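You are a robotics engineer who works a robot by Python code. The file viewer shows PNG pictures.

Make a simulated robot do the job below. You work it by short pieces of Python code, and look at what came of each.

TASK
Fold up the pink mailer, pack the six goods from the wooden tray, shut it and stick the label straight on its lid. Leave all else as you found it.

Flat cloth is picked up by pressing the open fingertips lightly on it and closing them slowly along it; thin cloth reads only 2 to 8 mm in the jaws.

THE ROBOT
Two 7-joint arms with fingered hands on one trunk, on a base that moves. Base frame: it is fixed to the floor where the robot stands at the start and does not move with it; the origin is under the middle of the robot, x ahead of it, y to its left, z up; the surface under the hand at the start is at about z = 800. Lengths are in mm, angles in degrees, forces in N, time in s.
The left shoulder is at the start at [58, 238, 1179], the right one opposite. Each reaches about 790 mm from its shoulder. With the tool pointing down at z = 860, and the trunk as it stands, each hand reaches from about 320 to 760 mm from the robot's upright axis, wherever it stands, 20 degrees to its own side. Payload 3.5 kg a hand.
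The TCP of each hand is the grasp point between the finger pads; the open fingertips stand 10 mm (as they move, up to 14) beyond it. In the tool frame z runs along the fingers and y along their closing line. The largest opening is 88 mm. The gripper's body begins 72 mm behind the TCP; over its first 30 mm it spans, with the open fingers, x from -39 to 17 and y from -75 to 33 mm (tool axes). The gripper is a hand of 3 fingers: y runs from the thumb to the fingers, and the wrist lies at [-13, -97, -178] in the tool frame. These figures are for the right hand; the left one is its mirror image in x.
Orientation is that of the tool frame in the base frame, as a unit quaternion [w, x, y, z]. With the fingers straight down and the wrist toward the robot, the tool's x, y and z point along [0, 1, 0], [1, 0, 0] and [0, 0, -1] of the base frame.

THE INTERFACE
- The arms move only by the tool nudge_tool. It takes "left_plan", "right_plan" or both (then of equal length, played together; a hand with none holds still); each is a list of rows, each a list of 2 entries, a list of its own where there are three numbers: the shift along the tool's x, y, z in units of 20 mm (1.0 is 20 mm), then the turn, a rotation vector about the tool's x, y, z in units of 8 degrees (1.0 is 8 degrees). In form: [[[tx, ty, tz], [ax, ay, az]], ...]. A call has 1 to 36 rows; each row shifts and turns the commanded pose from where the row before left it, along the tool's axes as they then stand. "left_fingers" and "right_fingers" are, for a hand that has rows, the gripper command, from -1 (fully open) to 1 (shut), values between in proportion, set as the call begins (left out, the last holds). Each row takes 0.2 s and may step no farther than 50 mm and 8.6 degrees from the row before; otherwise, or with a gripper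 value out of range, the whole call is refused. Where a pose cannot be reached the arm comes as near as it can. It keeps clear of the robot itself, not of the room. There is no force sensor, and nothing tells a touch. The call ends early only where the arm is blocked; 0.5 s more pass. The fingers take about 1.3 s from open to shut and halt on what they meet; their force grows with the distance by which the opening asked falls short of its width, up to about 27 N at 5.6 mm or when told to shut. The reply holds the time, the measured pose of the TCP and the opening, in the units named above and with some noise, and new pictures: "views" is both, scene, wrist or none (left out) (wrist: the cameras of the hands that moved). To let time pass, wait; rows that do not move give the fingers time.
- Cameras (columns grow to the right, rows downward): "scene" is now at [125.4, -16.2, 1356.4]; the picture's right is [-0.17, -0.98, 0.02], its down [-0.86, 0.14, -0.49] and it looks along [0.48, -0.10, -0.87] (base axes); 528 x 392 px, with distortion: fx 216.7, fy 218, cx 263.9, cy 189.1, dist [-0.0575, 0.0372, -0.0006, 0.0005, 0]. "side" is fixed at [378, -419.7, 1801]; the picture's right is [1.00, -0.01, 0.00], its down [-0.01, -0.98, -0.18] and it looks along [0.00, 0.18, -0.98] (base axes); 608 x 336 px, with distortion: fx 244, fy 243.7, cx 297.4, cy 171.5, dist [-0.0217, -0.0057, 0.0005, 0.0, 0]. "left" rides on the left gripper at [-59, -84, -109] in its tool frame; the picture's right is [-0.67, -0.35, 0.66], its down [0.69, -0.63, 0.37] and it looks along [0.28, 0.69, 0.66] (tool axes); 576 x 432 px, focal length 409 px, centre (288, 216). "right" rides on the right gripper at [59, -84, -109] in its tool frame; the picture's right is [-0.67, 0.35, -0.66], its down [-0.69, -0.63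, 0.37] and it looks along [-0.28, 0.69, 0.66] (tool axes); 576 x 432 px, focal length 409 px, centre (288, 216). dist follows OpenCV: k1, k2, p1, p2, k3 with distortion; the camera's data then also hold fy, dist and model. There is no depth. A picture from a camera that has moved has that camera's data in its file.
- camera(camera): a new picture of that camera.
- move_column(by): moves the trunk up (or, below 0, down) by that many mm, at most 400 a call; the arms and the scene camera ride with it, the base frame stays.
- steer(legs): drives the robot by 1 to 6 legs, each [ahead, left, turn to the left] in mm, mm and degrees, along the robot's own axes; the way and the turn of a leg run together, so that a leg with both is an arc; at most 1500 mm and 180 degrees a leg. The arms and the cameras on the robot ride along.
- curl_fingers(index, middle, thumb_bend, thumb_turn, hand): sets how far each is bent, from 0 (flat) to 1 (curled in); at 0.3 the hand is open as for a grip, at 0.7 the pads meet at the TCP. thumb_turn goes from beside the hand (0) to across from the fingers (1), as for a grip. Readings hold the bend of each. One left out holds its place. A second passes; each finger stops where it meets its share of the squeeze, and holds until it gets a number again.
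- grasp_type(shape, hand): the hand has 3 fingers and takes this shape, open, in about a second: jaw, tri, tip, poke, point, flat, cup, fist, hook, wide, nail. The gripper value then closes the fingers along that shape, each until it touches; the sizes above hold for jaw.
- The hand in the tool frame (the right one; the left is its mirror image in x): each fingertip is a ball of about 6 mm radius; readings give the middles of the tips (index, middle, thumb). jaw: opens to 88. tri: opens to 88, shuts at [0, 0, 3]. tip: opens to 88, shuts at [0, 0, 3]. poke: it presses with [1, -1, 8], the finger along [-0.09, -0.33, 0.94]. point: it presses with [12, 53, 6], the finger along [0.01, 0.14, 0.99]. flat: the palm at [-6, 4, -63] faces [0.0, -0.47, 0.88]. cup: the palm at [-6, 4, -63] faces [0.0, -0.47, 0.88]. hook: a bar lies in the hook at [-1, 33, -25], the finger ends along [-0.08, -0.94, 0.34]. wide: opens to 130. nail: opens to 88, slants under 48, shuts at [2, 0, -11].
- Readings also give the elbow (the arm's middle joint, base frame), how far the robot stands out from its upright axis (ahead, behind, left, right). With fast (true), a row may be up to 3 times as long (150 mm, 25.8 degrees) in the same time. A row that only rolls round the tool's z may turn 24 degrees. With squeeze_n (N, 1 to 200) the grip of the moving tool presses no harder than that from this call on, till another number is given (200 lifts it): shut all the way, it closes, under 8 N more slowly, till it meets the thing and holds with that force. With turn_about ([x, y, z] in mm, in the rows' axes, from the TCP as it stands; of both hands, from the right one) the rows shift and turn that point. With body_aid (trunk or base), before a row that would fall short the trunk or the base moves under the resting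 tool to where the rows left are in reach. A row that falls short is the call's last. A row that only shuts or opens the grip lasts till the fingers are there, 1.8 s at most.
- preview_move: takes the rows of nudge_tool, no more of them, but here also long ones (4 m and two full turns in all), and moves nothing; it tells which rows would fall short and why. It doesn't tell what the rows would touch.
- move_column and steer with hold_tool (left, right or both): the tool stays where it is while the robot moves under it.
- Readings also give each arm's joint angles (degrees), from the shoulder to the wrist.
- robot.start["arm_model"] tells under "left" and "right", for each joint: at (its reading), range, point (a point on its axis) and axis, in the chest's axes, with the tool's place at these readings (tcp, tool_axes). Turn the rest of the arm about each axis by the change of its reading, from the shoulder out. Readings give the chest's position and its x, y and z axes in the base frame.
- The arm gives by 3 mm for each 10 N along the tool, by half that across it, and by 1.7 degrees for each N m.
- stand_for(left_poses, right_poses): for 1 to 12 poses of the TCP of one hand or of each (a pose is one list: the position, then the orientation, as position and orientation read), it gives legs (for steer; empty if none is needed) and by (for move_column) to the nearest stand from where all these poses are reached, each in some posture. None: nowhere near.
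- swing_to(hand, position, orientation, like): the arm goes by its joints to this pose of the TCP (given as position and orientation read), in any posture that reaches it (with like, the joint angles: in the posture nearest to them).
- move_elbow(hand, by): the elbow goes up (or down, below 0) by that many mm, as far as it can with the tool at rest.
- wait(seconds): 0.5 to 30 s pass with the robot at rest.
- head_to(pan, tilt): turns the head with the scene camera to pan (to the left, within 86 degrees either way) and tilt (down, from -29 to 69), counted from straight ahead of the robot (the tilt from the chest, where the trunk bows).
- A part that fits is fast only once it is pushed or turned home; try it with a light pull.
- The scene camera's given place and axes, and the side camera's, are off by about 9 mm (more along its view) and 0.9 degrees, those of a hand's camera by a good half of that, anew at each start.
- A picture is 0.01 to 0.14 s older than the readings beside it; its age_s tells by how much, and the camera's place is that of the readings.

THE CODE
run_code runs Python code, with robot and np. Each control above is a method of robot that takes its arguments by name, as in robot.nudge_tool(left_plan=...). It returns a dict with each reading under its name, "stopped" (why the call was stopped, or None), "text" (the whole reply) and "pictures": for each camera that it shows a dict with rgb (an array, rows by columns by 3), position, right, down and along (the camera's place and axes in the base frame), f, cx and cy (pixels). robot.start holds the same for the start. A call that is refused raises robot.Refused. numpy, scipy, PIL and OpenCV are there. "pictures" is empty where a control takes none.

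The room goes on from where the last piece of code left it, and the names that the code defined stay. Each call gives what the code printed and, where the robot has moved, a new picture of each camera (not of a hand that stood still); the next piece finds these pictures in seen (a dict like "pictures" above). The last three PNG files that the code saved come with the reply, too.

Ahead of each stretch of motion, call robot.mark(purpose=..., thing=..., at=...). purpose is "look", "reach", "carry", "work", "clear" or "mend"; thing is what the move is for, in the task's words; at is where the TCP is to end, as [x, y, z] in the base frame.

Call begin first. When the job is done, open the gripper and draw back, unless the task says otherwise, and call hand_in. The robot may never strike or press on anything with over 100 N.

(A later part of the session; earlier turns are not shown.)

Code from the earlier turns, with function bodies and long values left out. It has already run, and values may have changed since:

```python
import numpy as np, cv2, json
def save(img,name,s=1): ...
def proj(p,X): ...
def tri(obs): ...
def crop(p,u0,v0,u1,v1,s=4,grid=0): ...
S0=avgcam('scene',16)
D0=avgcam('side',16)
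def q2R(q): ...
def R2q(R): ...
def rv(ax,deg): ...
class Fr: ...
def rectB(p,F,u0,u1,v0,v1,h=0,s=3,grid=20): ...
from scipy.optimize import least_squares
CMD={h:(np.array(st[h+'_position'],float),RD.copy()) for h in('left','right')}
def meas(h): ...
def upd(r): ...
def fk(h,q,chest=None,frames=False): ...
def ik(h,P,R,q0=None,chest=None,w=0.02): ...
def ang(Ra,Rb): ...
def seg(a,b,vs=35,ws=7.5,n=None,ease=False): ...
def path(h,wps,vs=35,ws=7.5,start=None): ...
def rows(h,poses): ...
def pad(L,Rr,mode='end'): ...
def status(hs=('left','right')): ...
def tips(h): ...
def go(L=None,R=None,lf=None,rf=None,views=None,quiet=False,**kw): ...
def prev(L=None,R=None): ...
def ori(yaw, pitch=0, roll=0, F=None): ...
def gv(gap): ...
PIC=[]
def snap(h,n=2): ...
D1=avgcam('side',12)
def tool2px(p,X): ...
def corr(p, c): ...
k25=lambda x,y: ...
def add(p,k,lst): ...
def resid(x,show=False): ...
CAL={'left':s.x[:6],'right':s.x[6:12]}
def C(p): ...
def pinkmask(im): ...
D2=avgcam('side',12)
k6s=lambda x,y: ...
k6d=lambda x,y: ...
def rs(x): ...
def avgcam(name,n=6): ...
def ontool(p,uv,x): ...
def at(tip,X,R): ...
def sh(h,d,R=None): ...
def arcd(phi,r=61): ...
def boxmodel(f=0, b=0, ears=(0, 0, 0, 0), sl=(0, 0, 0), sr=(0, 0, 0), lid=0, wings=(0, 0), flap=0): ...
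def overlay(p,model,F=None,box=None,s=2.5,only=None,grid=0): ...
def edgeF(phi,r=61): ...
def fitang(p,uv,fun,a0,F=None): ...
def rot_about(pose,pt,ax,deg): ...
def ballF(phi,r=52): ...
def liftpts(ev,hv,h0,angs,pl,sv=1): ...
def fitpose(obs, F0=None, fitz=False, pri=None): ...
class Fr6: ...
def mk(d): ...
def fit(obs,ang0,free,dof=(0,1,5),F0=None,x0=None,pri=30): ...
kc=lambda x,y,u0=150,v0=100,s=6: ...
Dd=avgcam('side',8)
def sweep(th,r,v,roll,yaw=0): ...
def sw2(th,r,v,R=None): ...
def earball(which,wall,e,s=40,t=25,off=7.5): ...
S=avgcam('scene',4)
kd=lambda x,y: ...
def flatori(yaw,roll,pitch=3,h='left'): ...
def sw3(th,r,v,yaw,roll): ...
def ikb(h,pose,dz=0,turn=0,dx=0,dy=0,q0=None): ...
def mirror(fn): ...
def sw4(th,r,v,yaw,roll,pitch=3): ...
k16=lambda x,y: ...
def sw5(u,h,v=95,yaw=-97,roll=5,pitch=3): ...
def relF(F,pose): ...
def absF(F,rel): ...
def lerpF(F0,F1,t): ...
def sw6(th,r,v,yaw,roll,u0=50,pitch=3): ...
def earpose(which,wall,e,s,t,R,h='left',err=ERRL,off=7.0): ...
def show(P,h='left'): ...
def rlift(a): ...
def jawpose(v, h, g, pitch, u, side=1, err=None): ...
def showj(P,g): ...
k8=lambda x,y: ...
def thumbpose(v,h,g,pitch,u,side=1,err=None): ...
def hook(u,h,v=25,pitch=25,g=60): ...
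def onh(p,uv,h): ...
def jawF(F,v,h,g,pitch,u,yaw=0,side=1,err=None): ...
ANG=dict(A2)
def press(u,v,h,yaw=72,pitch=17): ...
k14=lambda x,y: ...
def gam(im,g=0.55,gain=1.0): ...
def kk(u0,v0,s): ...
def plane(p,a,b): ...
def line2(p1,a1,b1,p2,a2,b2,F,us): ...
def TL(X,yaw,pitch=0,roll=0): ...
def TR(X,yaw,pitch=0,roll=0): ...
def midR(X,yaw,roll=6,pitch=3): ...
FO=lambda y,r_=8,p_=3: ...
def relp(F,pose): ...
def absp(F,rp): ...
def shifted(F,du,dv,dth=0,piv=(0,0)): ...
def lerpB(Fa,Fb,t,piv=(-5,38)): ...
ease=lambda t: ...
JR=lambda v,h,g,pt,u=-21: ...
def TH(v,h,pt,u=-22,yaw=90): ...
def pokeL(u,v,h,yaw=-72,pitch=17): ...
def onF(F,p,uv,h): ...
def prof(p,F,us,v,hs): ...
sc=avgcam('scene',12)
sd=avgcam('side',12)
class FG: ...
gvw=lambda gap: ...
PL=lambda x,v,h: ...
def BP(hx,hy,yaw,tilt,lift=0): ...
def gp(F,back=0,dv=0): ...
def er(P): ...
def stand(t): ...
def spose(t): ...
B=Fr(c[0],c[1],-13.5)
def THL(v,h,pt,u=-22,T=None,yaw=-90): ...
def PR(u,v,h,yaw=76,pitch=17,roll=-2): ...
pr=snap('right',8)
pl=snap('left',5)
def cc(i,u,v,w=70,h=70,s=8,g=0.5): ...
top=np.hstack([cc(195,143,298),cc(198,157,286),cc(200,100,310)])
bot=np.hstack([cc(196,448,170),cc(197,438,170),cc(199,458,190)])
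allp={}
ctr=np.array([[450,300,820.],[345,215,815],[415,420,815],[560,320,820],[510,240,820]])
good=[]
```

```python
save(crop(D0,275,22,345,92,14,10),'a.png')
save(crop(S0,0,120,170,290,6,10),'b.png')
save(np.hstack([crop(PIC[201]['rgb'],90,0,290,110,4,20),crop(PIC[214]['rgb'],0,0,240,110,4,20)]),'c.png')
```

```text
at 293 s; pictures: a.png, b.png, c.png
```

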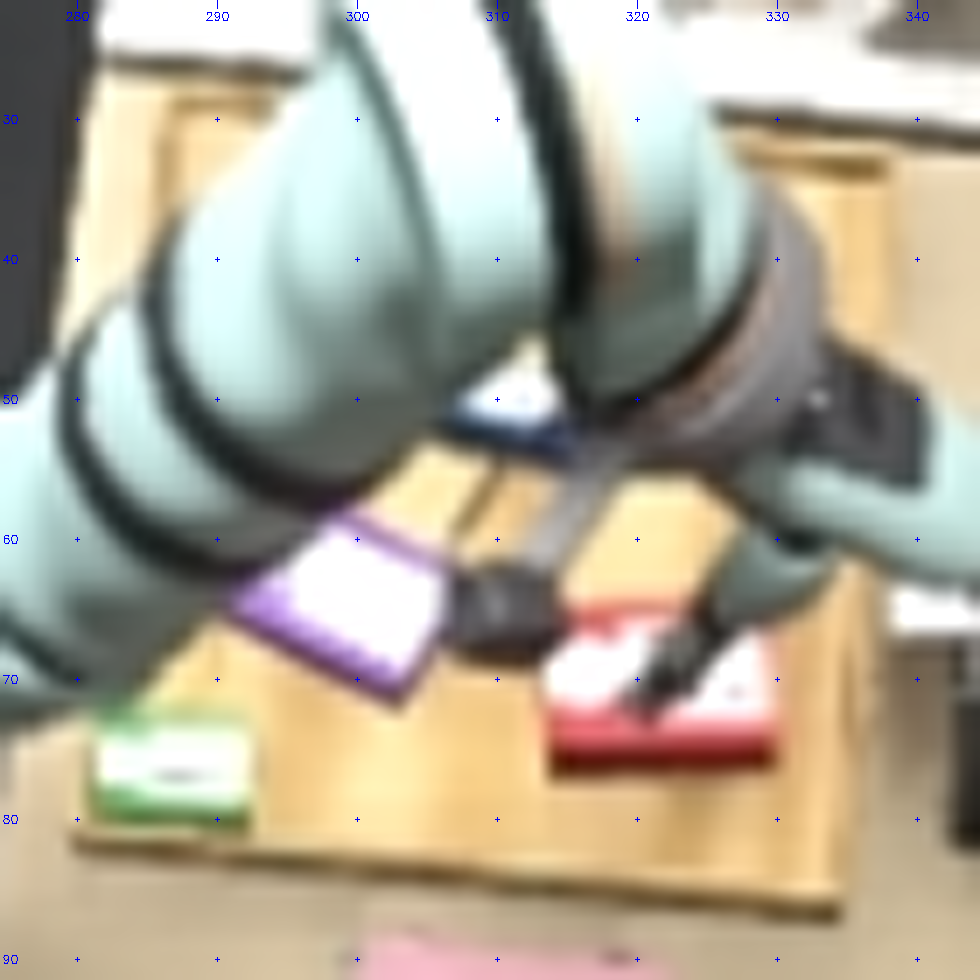

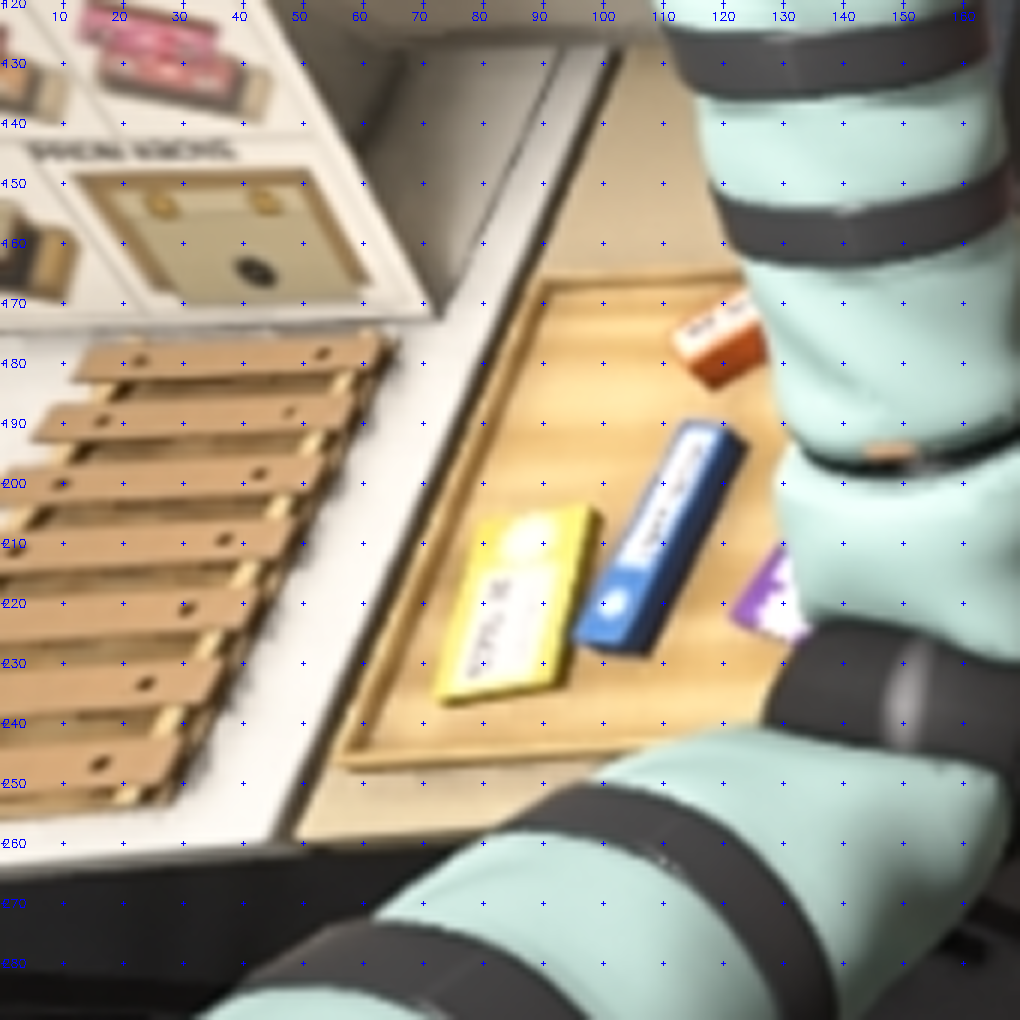

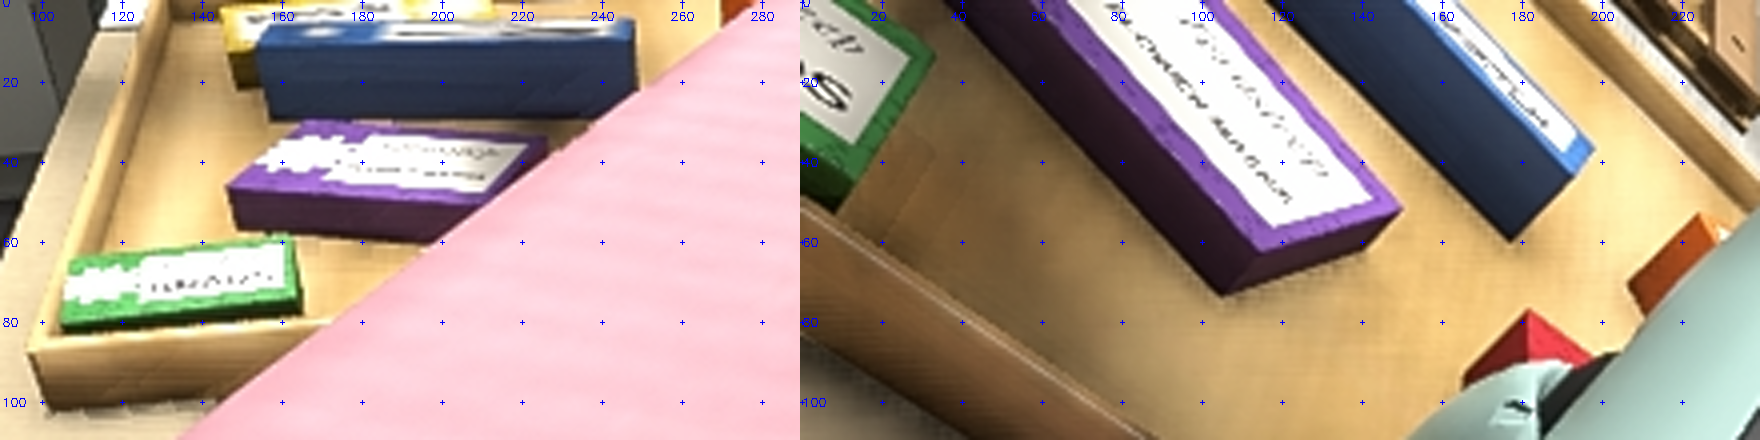

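```python
Rp=path('right',[PR(24,80,100)+(16,),PR(5,0,125)+(36,),PR(-25,-120,135,70,12,-6)+(42,),PR(-35,-185,135,64,10,-8)+(30,)])
Lp=[CMD['left']]*2+path('left',[TL((-23,105,50),-90,-6)+(14,),TL((-24,108,88),-88,0)+(22,),TL((-30,150,140),-80,14,-5)+(32,),TL((-36,200,168),-74,24,-8)+(28,)])
print(len(Lp),len(Rp)); r=prev(Lp,Rp)
if 'every row' in r['text']:
    robot.mark(purpose="clear",thing="pink mailer",at=[float(x) for x in Lp[-1][0]])
    r=go(Lp,Rp)
    robot.mark(purpose="look",thing="six goods on the wooden tray",at=[float(x) for x in Lp[-1][0]])
    upd(robot.head_to(pan=22,tilt=54))
    ps=avgcam('scene',10); pd=avgcam('side',10); pl=snap('left',4); pr=snap('right',4)
    save(crop(ps,90,60,440,300,4),'a.png'); save(crop(pd,275,22,345,92,14,10),'b.png'); save(np.hstack([gam(pl['rgb'],0.8),gam(pr['rgb'],0.7)]),'c.png',1.4)
```

```text
12 11
every row is in reach
left fingertips at the last pose, as now bent (base frame): [[420.0, 135.0, 973.0], [435.0, 137.0, 972.0], [422.0, 175.0, 956.0]]
right fingertips at the last pose, as now bent (base frame): [[334.0, -218.0, 935.0], [332.0, -228.0, 977.0], [323.0, -219.0, 970.0]]
t 295.5
left B [-36.7 198.7 167.8] err [-1.2  0.7  1.6] aerr [-0.3 -0.1  0.5] gap 28.4 bend [0.56, 0.56, 0.57, 1.0] q [24.5, 47.7, 11.3, 111.2, 138.7, -104.9, -3.8] elb [222.1, 411.7, 935.8]
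   tips(B) [[-35.5, 177.4, 173.9], [-22.3, 182.1, 172.2], [-43.7, 216.1, 155.9]] tool [[-5.7, 21.1, 3.7], [8.4, 20.6, 3.1], [-0.1, -22.0, 3.3]]
right B [ -35.6 -185.6  137. ] err [-0.2  2.7  0.4] aerr [-0.5 -0.1 -0. ] gap 0.1 bend [0.71, 0.93, 1.0, 1.0] q [56.9, 81.1, -49.9, 137.6, 81.2, -49.1, 24.0] elb [67.5, -536.0, 1113.0]
   tips(B) [[-37.7, -184.5, 134.6], [-38.1, -195.6, 177.1], [-47.8, -189.7, 170.2]] tool [[2.7, -0.3, 2.0], [-7.9, -3.4, -40.5], [4.3, -3.3, -35.2]]
at 297 s; pictures: scene, right, left, side, a.png, b.png, c.png
```

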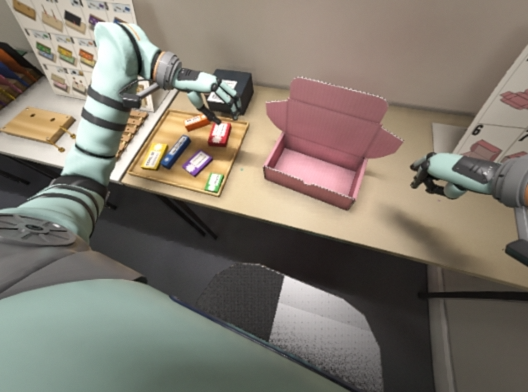

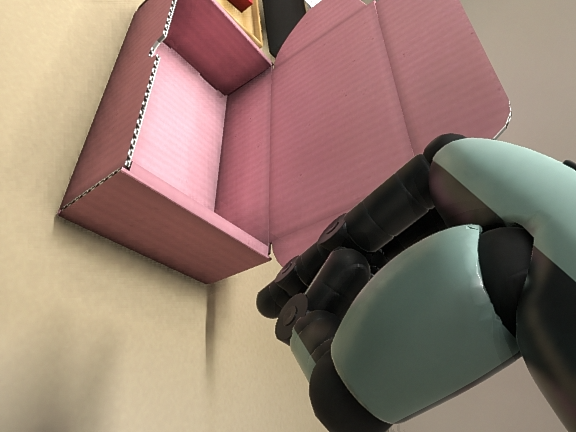

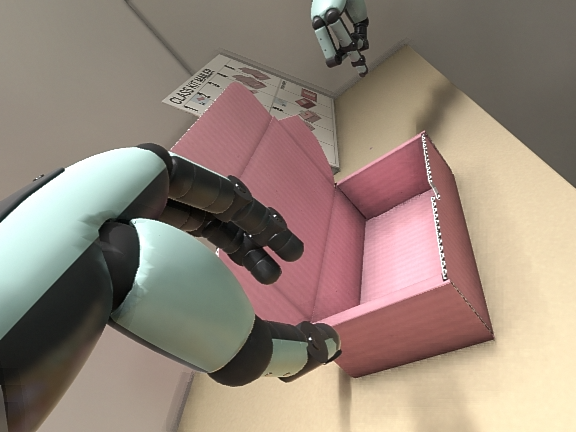

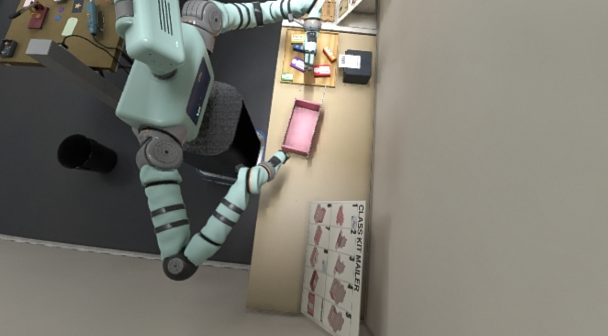

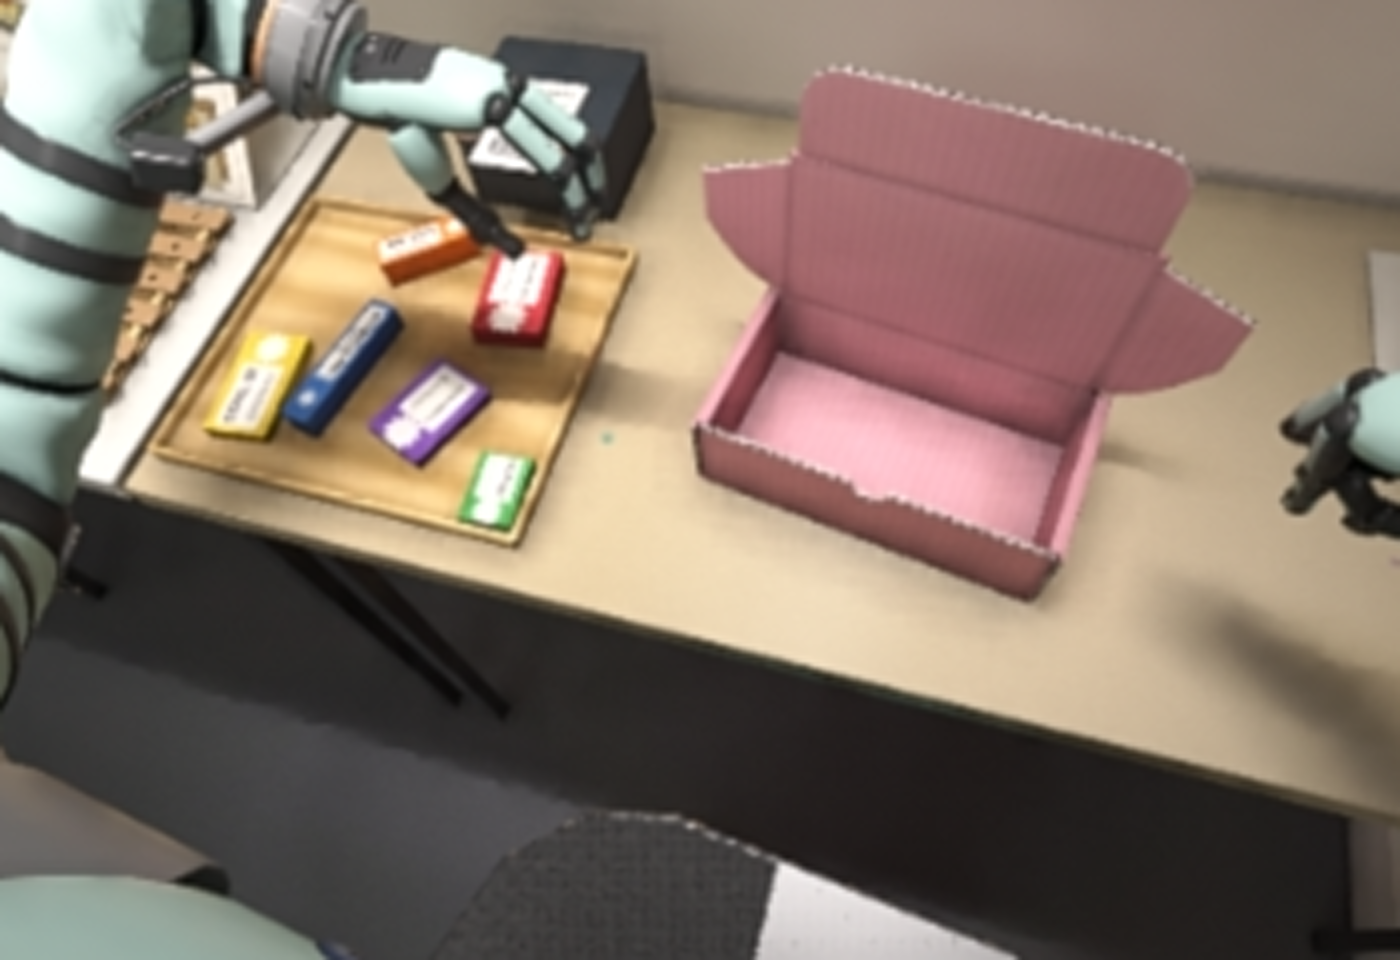

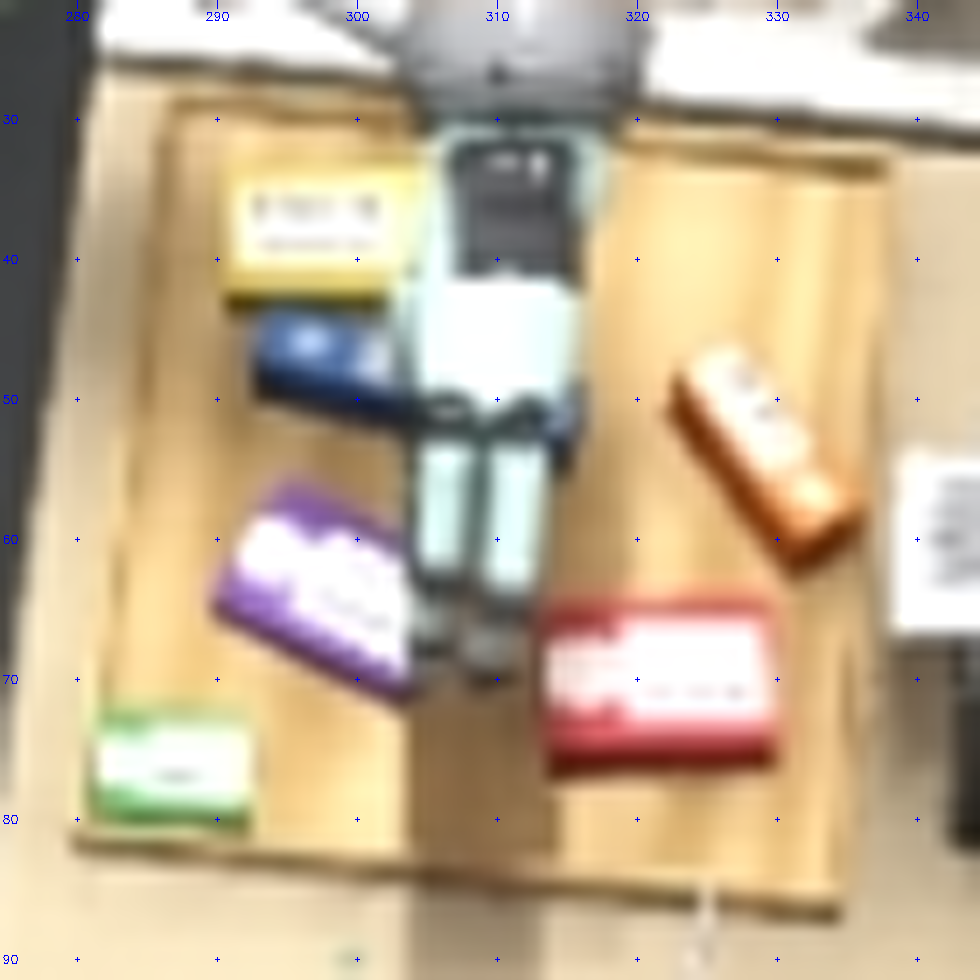

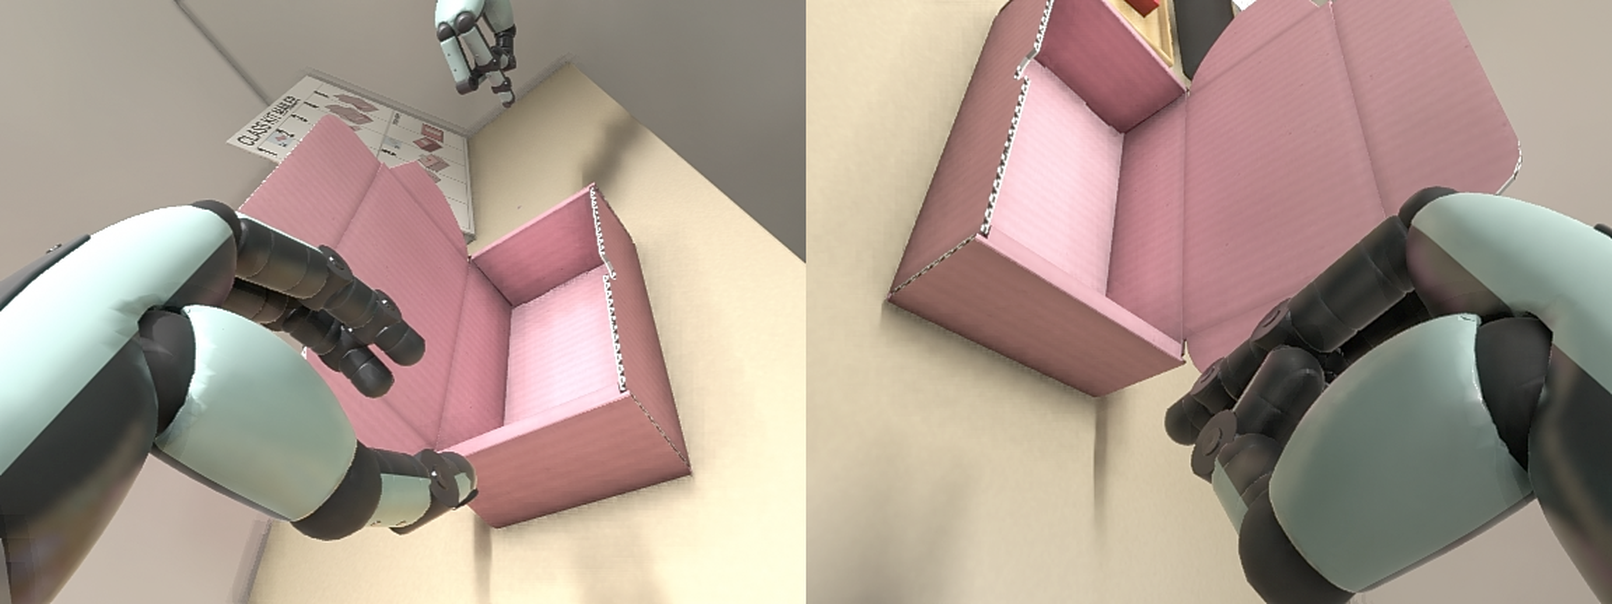

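```python
pl=snap('left',12); pr=snap('right',12)
save(np.hstack([crop(gam(pl['rgb'],0.8),355,170,445,235,9),crop(gam(pr['rgb'],0.7),150,40,240,105,9)]),'a.png')
save(crop(ps,135,105,255,200,11,10),'b.png')
```

```text
at 297 s; pictures: a.png, b.png
```

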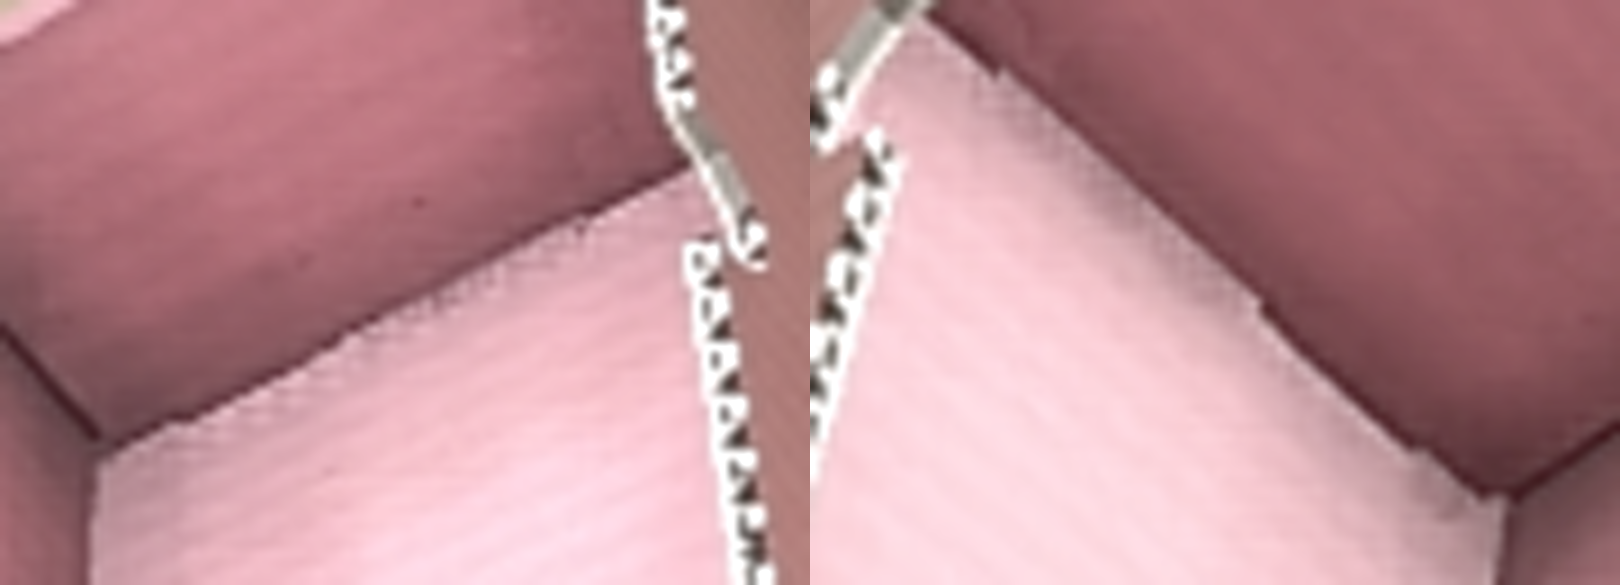

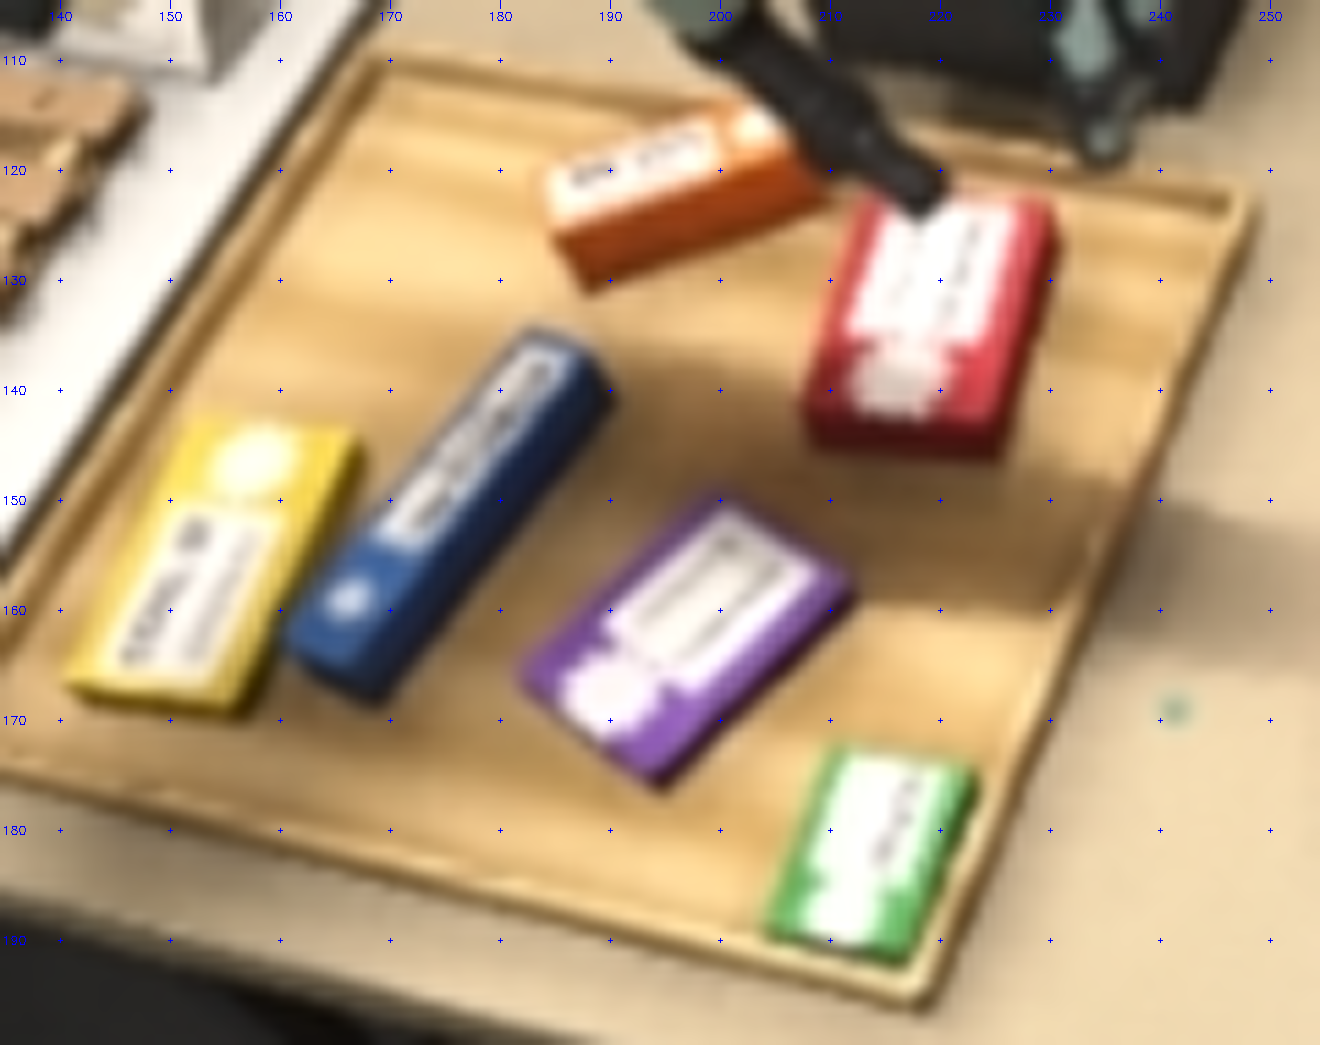

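```python
k5=kk(90,60,4)
A=dict(ANG); A.update(l1=90,l2=90,l3=90,r1=90,r2=90,r3=90,eFL=90,eBL=90)
save(np.hstack([crop(gam(pl['rgb'],1.0),300,255,470,345,6,20),crop(gam(pr['rgb'],0.8),110,155,280,270,5,20)[:540]]),'a.png')
obs=[(pl,(493,338),'floor',3),(pl,(355,377),'floor',0),(pl,(449,279),'outerL',2),(pl,(424,131),'outerR',2),(pl,(454,177),'floor',2),(pl,(335,184),'outerR',1),(pl,(272,117),'lid',2),
(pr,(59,215),'floor',2),(pr,(208,283),'floor',1),(pr,(123,168),'outerR',2),(pr,(270,258),'outerR',1),(pr,(273,65),'outerL',1),(pr,(375,3),'lid',1),
(ps,k5(702,473),'floor',3),(ps,k5(1031,599),'floor',2),(ps,k5(697,425),'outerL',2),(ps,k5(1060,558),'outerR',2),(ps,k5(797,155),'lid',1),(ps,k5(1164,255),'lid',2),(ps,k5(703,170),'wL',6),(ps,k5(1256,321),'wR',6)]
x,d=fit(obs,A,['lid','wL','wR'],dof=(0,1,2,5),F0=B)
FB=Fr6(B,x); ANG=d; m=mk(ANG)
save(np.hstack([overlay(pl,m,FB,(200,60,520,400),2.6),overlay(pr,m,FB,(40,0,360,340),2.6)]),'b.png')
print(FB.inv(C(pl)['position']).round(0),FB.inv(C(pr)['position']).round(0))
```

```text
pose [-2.8  0.2 -1.7  0.   0.  -1.4] {'lid': -5.3, 'wL': 3.3, 'wR': -3.0} res [1.  0.7 1.3 1.1 1.5 0.9 0.7 0.4 1.4 0.4 0.7 0.5 1.6 1.5 1.1 0.3 0.1 1.9
 1.7 0.2 0.4]
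[-128.  303.  245.] [-131. -243.  220.]
at 297 s; pictures: a.png, b.png
```

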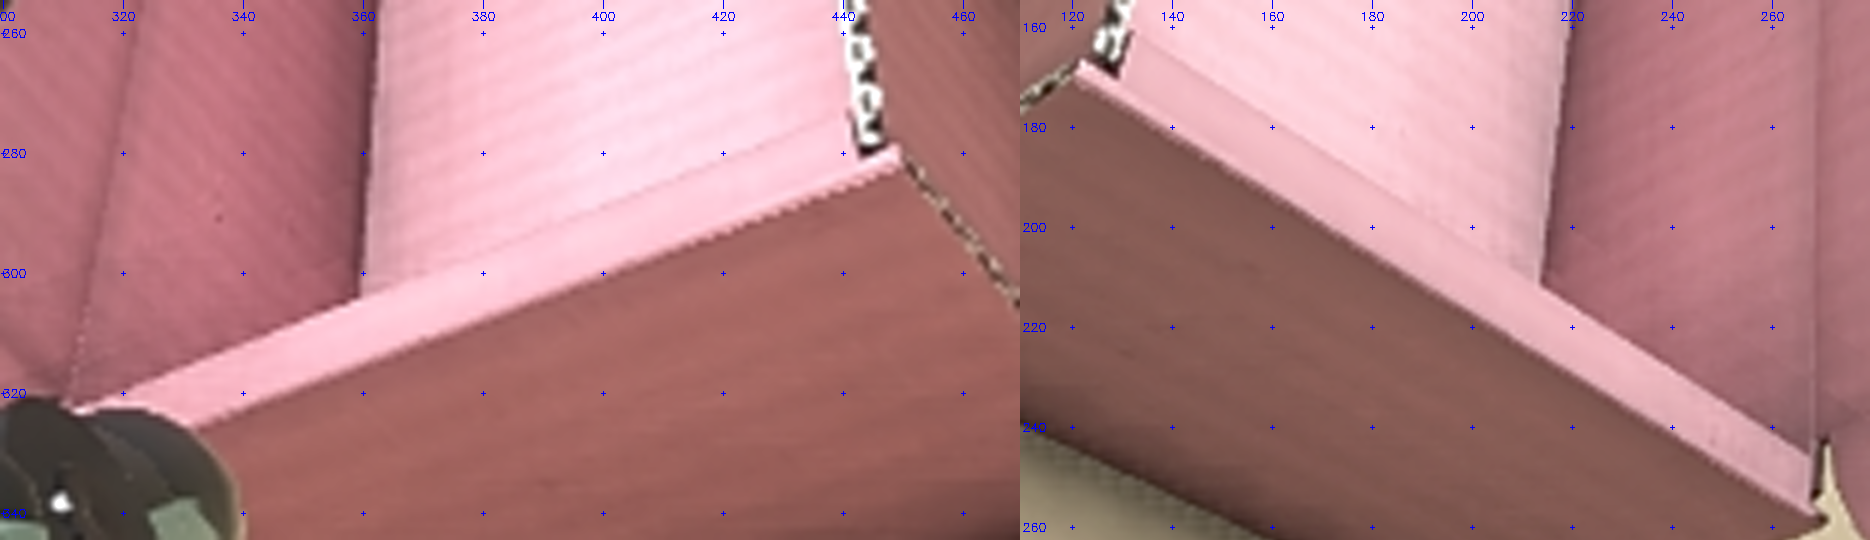

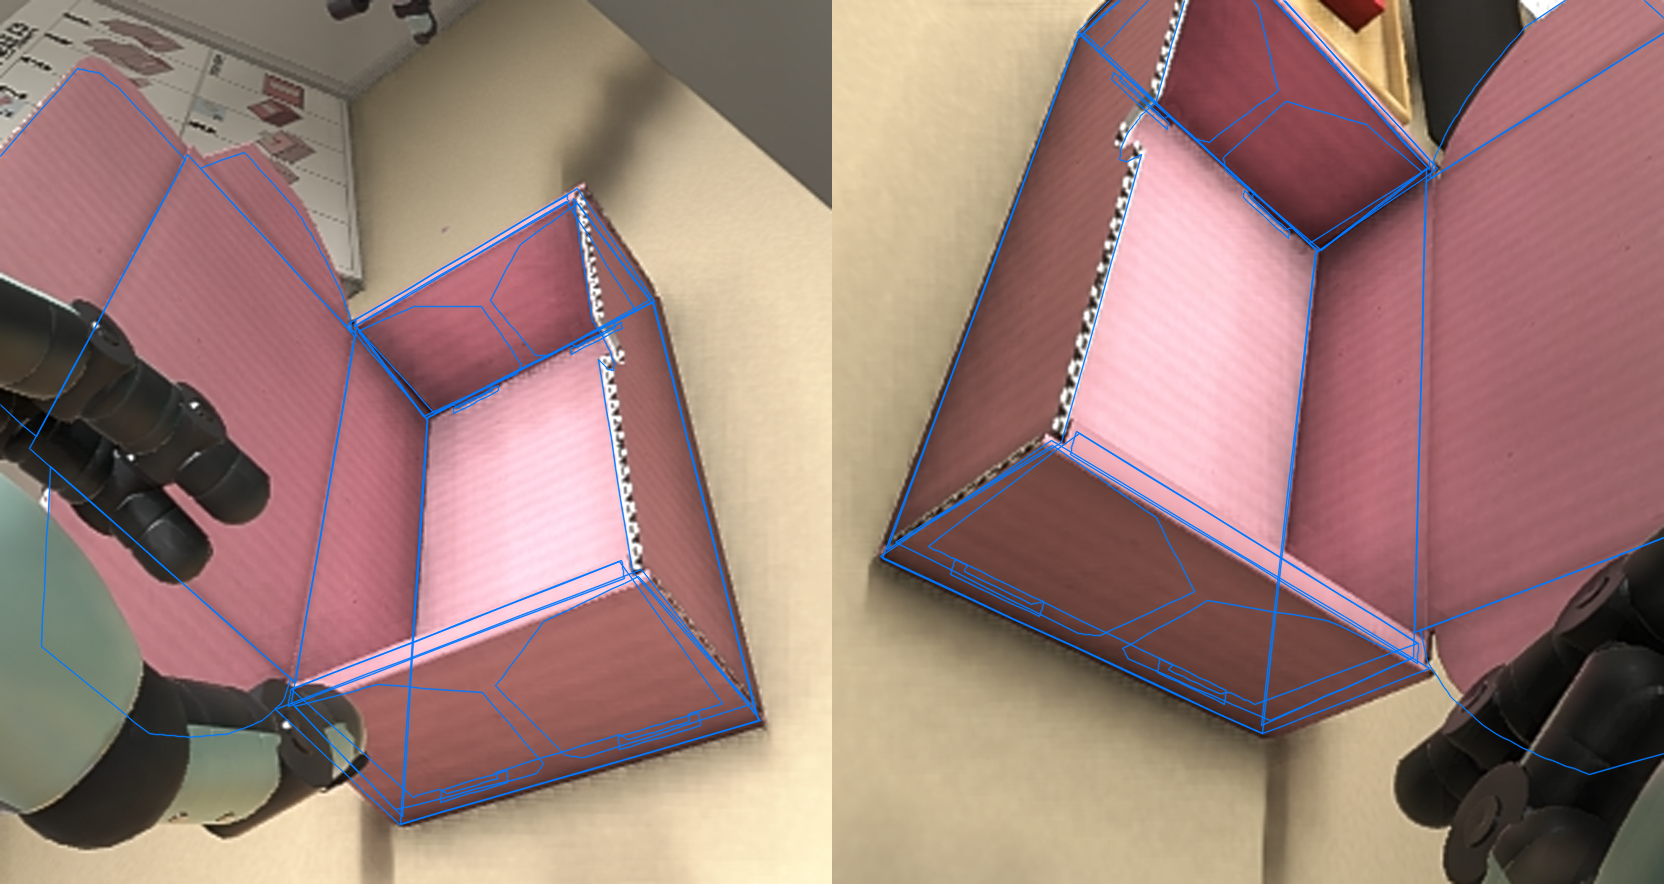

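```python
from scipy.ndimage import map_coordinates
import matplotlib
def prof(p,F,side,us,vs,h):
    q=C(p); out=[]
    g=p['rgb'].astype(float).mean(2)
    for v in vs:
        P=F.p(np.c_[us,np.full(len(us),side*v),np.full(len(us),h)]); uv=proj(q,P)
        out.append(map_coordinates(g,[uv[:,1],uv[:,0]],order=1).mean())
    return np.array(out)
vs=np.arange(92,118,0.25)
for nm,p_,sd_ in(('left',pl,1),('right',pr,-1)):
    for us in(np.linspace(20,30,12),np.linspace(30,40,12)):
        y=prof(p_,FB,sd_,us,vs,64); dy=np.gradient(y)
        i0=np.argmax(dy); i1=np.argmin(dy)
        def cen(i,s): 
            w=np.clip(s*dy[max(0,i-6):i+7],0,None)**2; return (vs[max(0,i-6):i+7]*w).sum()/w.sum()
        cam=FB.inv(C(p_)['position']); e=np.degrees(np.arctan2(cam[2]-64,abs(cam[1])-104))
        print(nm,us.mean(),round(cen(i0,1),2),round(cen(i1,-1),2),'w',round(cen(i1,-1)-cen(i0,1),2),'elev',round(e,1))
```

```text
Traceback (most recent call last):
  File "code226", line 3, in <module>
    import matplotlib
ModuleNotFoundError: No module named 'matplotlib'
at 297 s; pictures: none, as the robot has not moved
```

```python
def prof(p,F,side,us,vs,h):
    q=C(p); out=[]
    g=p['rgb'].astype(float).mean(2)
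    for v in vs:
        P=F.p(np.c_[us,np.full(len(us),side*v),np.full(len(us),h)]); uv=proj(q,P)
        out.append(map_coordinates(g,[uv[:,1],uv[:,0]],order=1).mean())
    return np.array(out)
vs=np.arange(92,118,0.25)
for nm,p_,sd_ in(('left',pl,1),('right',pr,-1)):
    for us in(np.linspace(18,26,12),np.linspace(26,34,12)):
        y=prof(p_,FB,sd_,us,vs,64); dy=np.gradient(y)
        i0=np.argmax(dy); i1=np.argmin(dy)
        def cen(i,s): 
            w=np.clip(s*dy[max(0,i-6):i+7],0,None)**2; return (vs[max(0,i-6):i+7]*w).sum()/w.sum()
        cam=FB.inv(C(p_)['position']); e=np.degrees(np.arctan2(cam[2]-64,abs(cam[1])-104))
        print(nm,us.mean(),round(cen(i0,1),2),round(cen(i1,-1),2),'w',round(cen(i1,-1)-cen(i0,1),2),'elev',round(e,1))
```

```text
left 22.0 100.56 110.74 w 10.18 elev 42.3
left 30.0 100.54 110.51 w 9.97 elev 42.3
right 22.0 99.71 108.88 w 9.17 elev 48.4
right 30.0 99.73 108.9 w 9.17 elev 48.4
at 297 s; pictures: none, as the robot has not moved
```

```python
save(np.vstack([np.hstack([crop(p_,275,22,345,92,7) for p_ in(sd,Dd,D1)]),np.hstack([crop(p_,275,22,345,92,7) for p_ in(D2,robot.start['pictures']['side'],seen['side'])])]),'a.png')
save(np.hstack([crop(sc,0,140,140,270,5),crop(S,40,140,200,270,5)]),'b.png')
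```

```text
at 297 s; pictures: a.png, b.png
```

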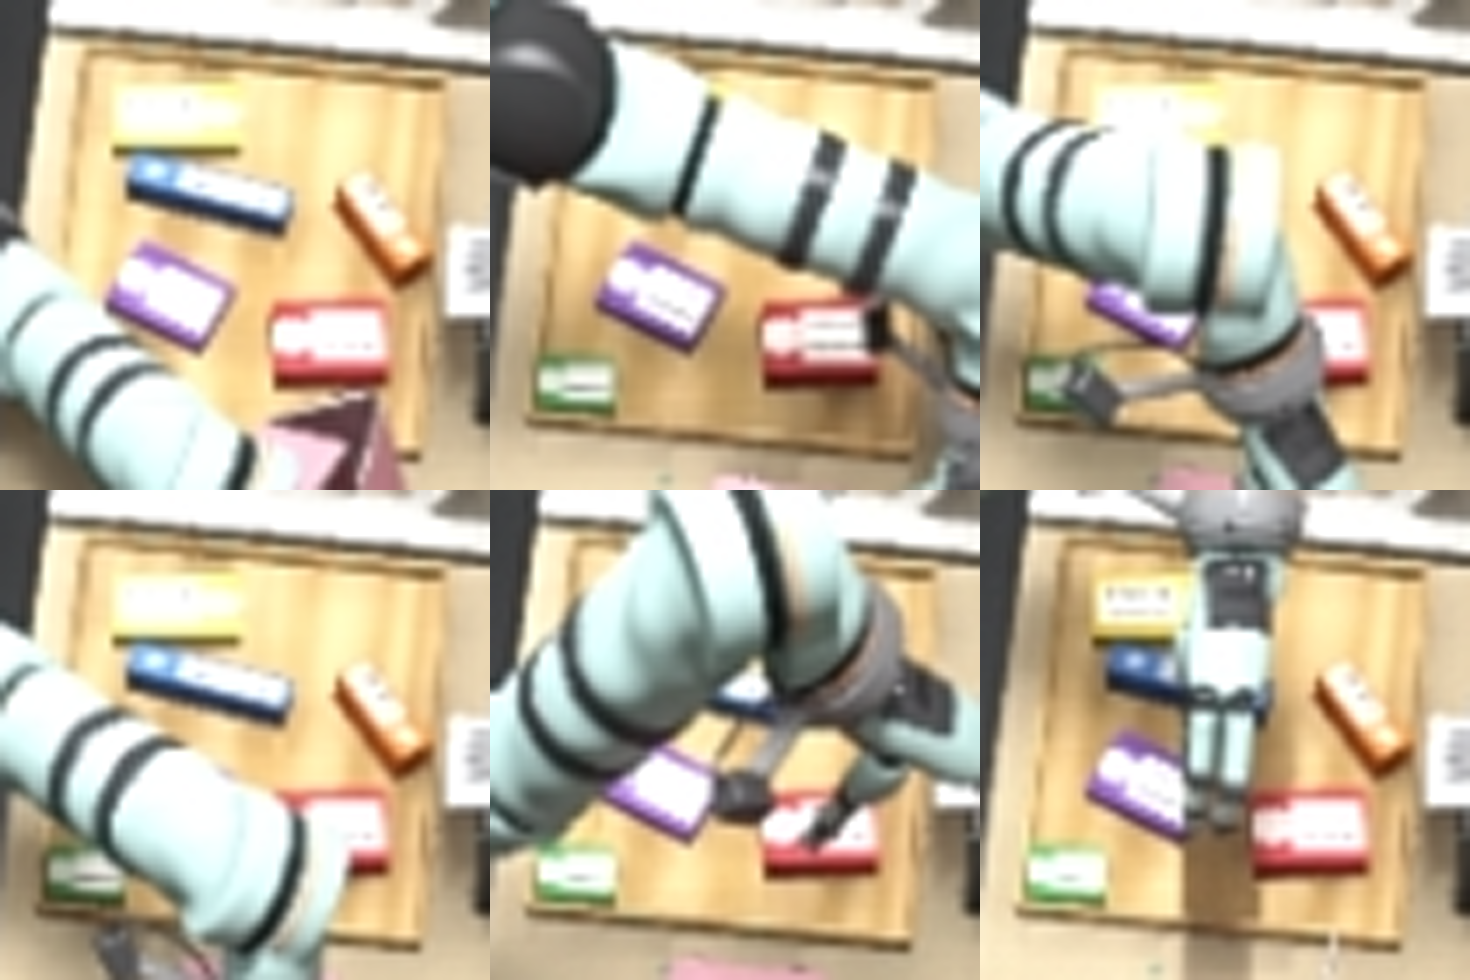

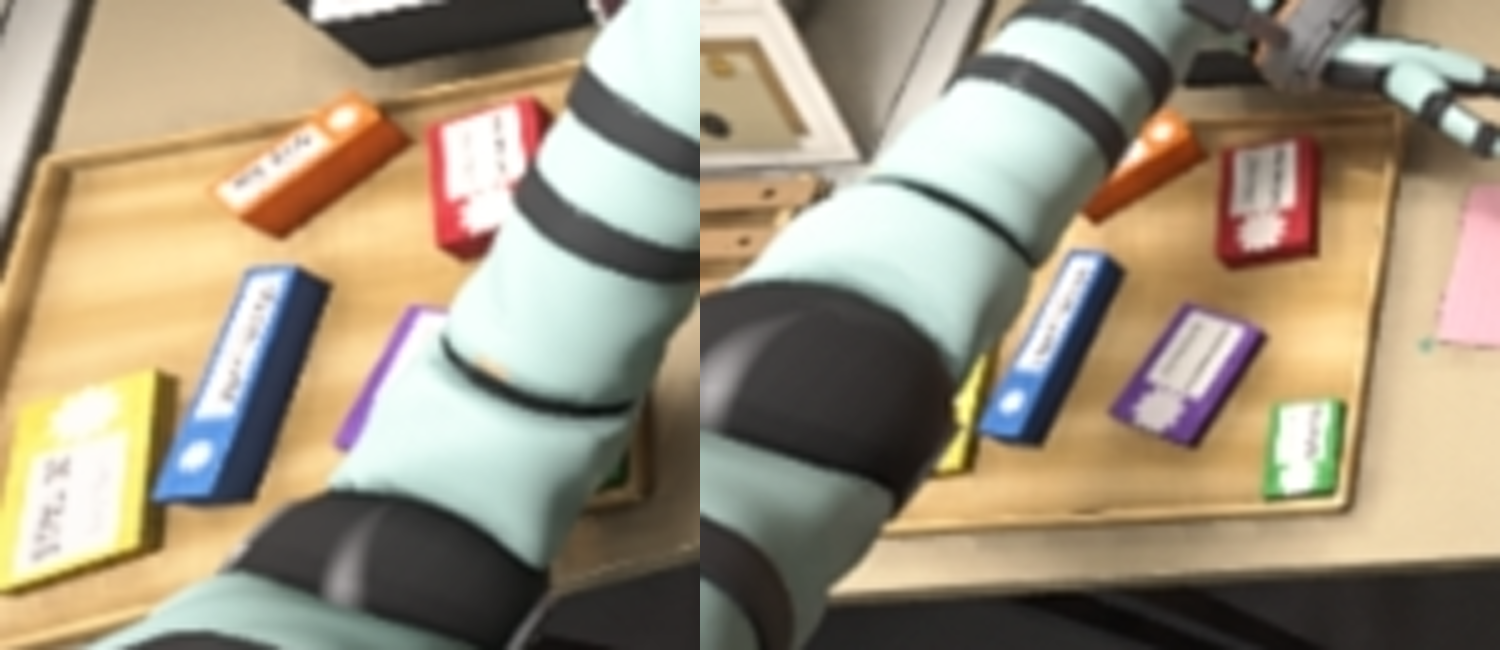

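```python
ka=kk(275,22,7); kb=kk(275,22,14); kc=kk(0,140,5); kd=lambda x,y:kk(40,140,5)(x-700,y); ke=kk(90,0,4); kf=lambda x,y:kk(0,0,4)(x-800,y); idn=lambda x,y:(x,y)
S['name']='scene'; P201=PIC[201]; P214=PIC[214]
def O(p,kf_,lst): return [(p,kf_(*uv),c_) for c_,uv in lst]
GO={}
GO['yellow']=O(sd,ka,[('-+t',(116,85)),('++t',(242,82)),('+-t',(240,143)),('--t',(112,144)),('--b',(112,154)),('+-b',(239,152))])+O(sc,kc,[('++t',(22,400)),('+-t',(157,369)),('--t',(140,548)),('+-b',(178,381)),('--b',(160,548))])+O(ps,idn,[('++t',(150.8,142.2)),('+-t',(166.3,143.3)),('--t',(155.8,168.3)),('-+t',(140.3,166.8)),('--b',(157,170))])+O(P201,ke,[('--t',(226,50)),('--b',(237,87))])
GO['blue']=O(sd,ka,[('-+t',(133,155)),('++t',(294,190)),('+-t',(289,217)),('--t',(127,182)),('--b',(127,200)),('+-b',(286,236))])+O(sc,kc,[('++t',(249,266)),('+-t',(299,264)),('--t',(210,497)),('-+t',(153,499)),('+-b',(331,287)),('--b',(254,502))])+O(S,kd,[('++t',(1068,252)),('+-t',(1104,250)),('--t',(1019,436)),('-+t',(980,433)),('+-b',(1126,271)),('--b',(1041,444))])+O(ps,idn,[('++t',(182.5,134)),('+-t',(187.5,136.3)),('-+t',(160,163.5)),('+-b',(191,141)),('--b',(168.5,169.3))])+O(P201,ke,[('--t',(257,47)),('+-t',(635,38)),('-+t',(262,22)),('--b',(270,120))])+O(P214,kf,[('+-t',(1577,176)),('++t',(1595,148)),('+-b',(1510,241))])
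GO['purple']=O(sd,ka,[('-+t',(143,241)),('++t',(237,286)),('+-t',(201,343)),('--t',(106,298)),('+-b',(200,352))])+O(sc,kc,[('++t',(413,305)),('-+t',(335,443))])+O(S,kd,[('++t',(1186,302)),('+-t',(1262,330)),('--t',(1188,443)),('-+t',(1109,412))])+O(ps,idn,[('++t',(199.5,148.5)),('+-t',(211.8,156.3)),('--t',(193.8,175)),('-+t',(181.3,166)),('--b',(194.7,177))])+O(P201,ke,[('--t',(226,187)),('-+t',(303,119)),('++t',(548,137)),('--b',(236,231))])+O(P214,kf,[('+-t',(1261,251)),('++t',(1403,209)),('+-b',(1222,296))])
GO['red']=O(sd,ka,[('-+t',(272,300)),('++t',(386,298)),('+-t',(389,370)),('--t',(274,371)),('--b',(275,388)),('+-b',(387,384))])+O(sc,kc,[('++t',(427,126)),('+-t',(533,96)),('-+t',(437,241))])+O(S,kd,[('++t',(1223,147)),('+-t',(1311,137)),('--t',(1307,249)),('-+t',(1215,258)),('--b',(1318,256))])+O(ps,idn,[('++t',(212.5,122)),('+-t',(230,122.5)),('--t',(224.8,143)),('-+t',(207.3,141.8)),('--b',(225.5,146.5)),('-+b',(208.5,145.5))])
GO['orange']=O(sd,ka,[('-+t',(362,170)),('--t',(337,186)),('++t',(430,248)),('+-t',(402,268)),('--b',(334,205)),('+-b',(398,288))])+O(sc,kc,[('-+t',(211,186)),('--t',(240,217)),('+-t',(382,119)),('++t',(353,92)),('--b',(280,239)),('+-b',(412,143))])+O(ps,idn,[('-+t',(183.3,120.5)),('--t',(184.8,125.5)),('--b',(188,131.7)),('+-b',(210,123.5))])
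GO['green']=O(pd,kb,[('-+t',(90,712)),('++t',(252,713)),('+-t',(250,815)),('--t',(88,812))])+O(S,kd,[('++t',(1272,403)),('+-t',(1340,398)),('--t',(1333,494)),('-+t',(1262,500))])+O(ps,idn,[('++t',(209.8,172)),('+-t',(223.2,173.7)),('--t',(217,191)),('-+t',(203.8,189))])+O(P201,ke,[('-+t',(69,257)),('++t',(292,235)),('+-t',(303,286)),('--t',(61,314))])+O(P214,kf,[('++t',(936,53)),('+-t',(858,177))])
init={'yellow':(415,420,0,90,48,15),'blue':(440,355,-15,112,22,28),'purple':(410,275,-30,68,45,14),'red':(510,240,0,72,48,24),'orange':(560,320,-52,72,24,28),'green':(345,215,0,50,33,14)}
def gcorner(g,c_,z0):
    x,y,th,L_,W_,H_=g; a=np.radians(th); sa=1 if c_[0]=='+' else -1; sb=1 if c_[1]=='+' else -1
    return np.array([x+sa*L_/2*np.cos(a)-sb*W_/2*np.sin(a),y+sa*L_/2*np.sin(a)+sb*W_/2*np.cos(a),z0+(H_ if c_[2]=='t' else 0)])
names=list(init)
def fres(z):
    o=[]
    for j,n_ in enumerate(names):
        for p_,uv,c_ in GO[n_]:
            o+=list((proj(C(p_),gcorner(z[6*j:6*j+6],c_,z[-1]))[0]-np.array(uv))/(0.5 if p_.get('name') in('scene','side') else 1.2))
    return np.array(o)
s=least_squares(fres,np.r_[np.ravel([init[n_] for n_ in names]),804.],loss='soft_l1')
GD={n_:s.x[6*j:6*j+6] for j,n_ in enumerate(names)}; Z0=s.x[-1]
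for n_ in names: print(n_,GD[n_].round(1))
print(Z0,np.sqrt(np.mean(s.fun**2)))
def cub(g,z0):
    return {'t':np.array([gcorner(g,c_,z0) for c_ in('++t','+-t','--t','-+t')]),'b':np.array([gcorner(g,c_,z0) for c_ in('++b','+-b','--b','-+b')])}
W0=FG(np.zeros(3),np.eye(3))
gm={n_+k_:v_ for n_ in names for k_,v_ in cub(GD[n_],Z0).items()}
save(overlay(ps,gm,W0,(135,105,255,200),9),'a.png'); save(np.hstack([overlay(P201,gm,W0,(90,0,290,110),4),overlay(P214,gm,W0,(0,0,240,110),4)]),'b.png')
```

```text
yellow [4.093e+02 3.983e+02 1.000e-01 8.510e+01 4.740e+01 9.300e+00]
blue [428.5 336.2 -15.6 107.4  20.3  20.4]
purple [402.5 264.2 -28.2  69.2  48.   11.1]
red [505.4 228.8   1.8  74.1  51.   16.3]
orange [541.5 309.9 -58.4  71.4  24.   22.3]
green [348.1 199.5  -1.8  50.9  34.9  13.6]
804.1922690551787 0.9122301438476714
at 297 s; pictures: a.png, b.png
```

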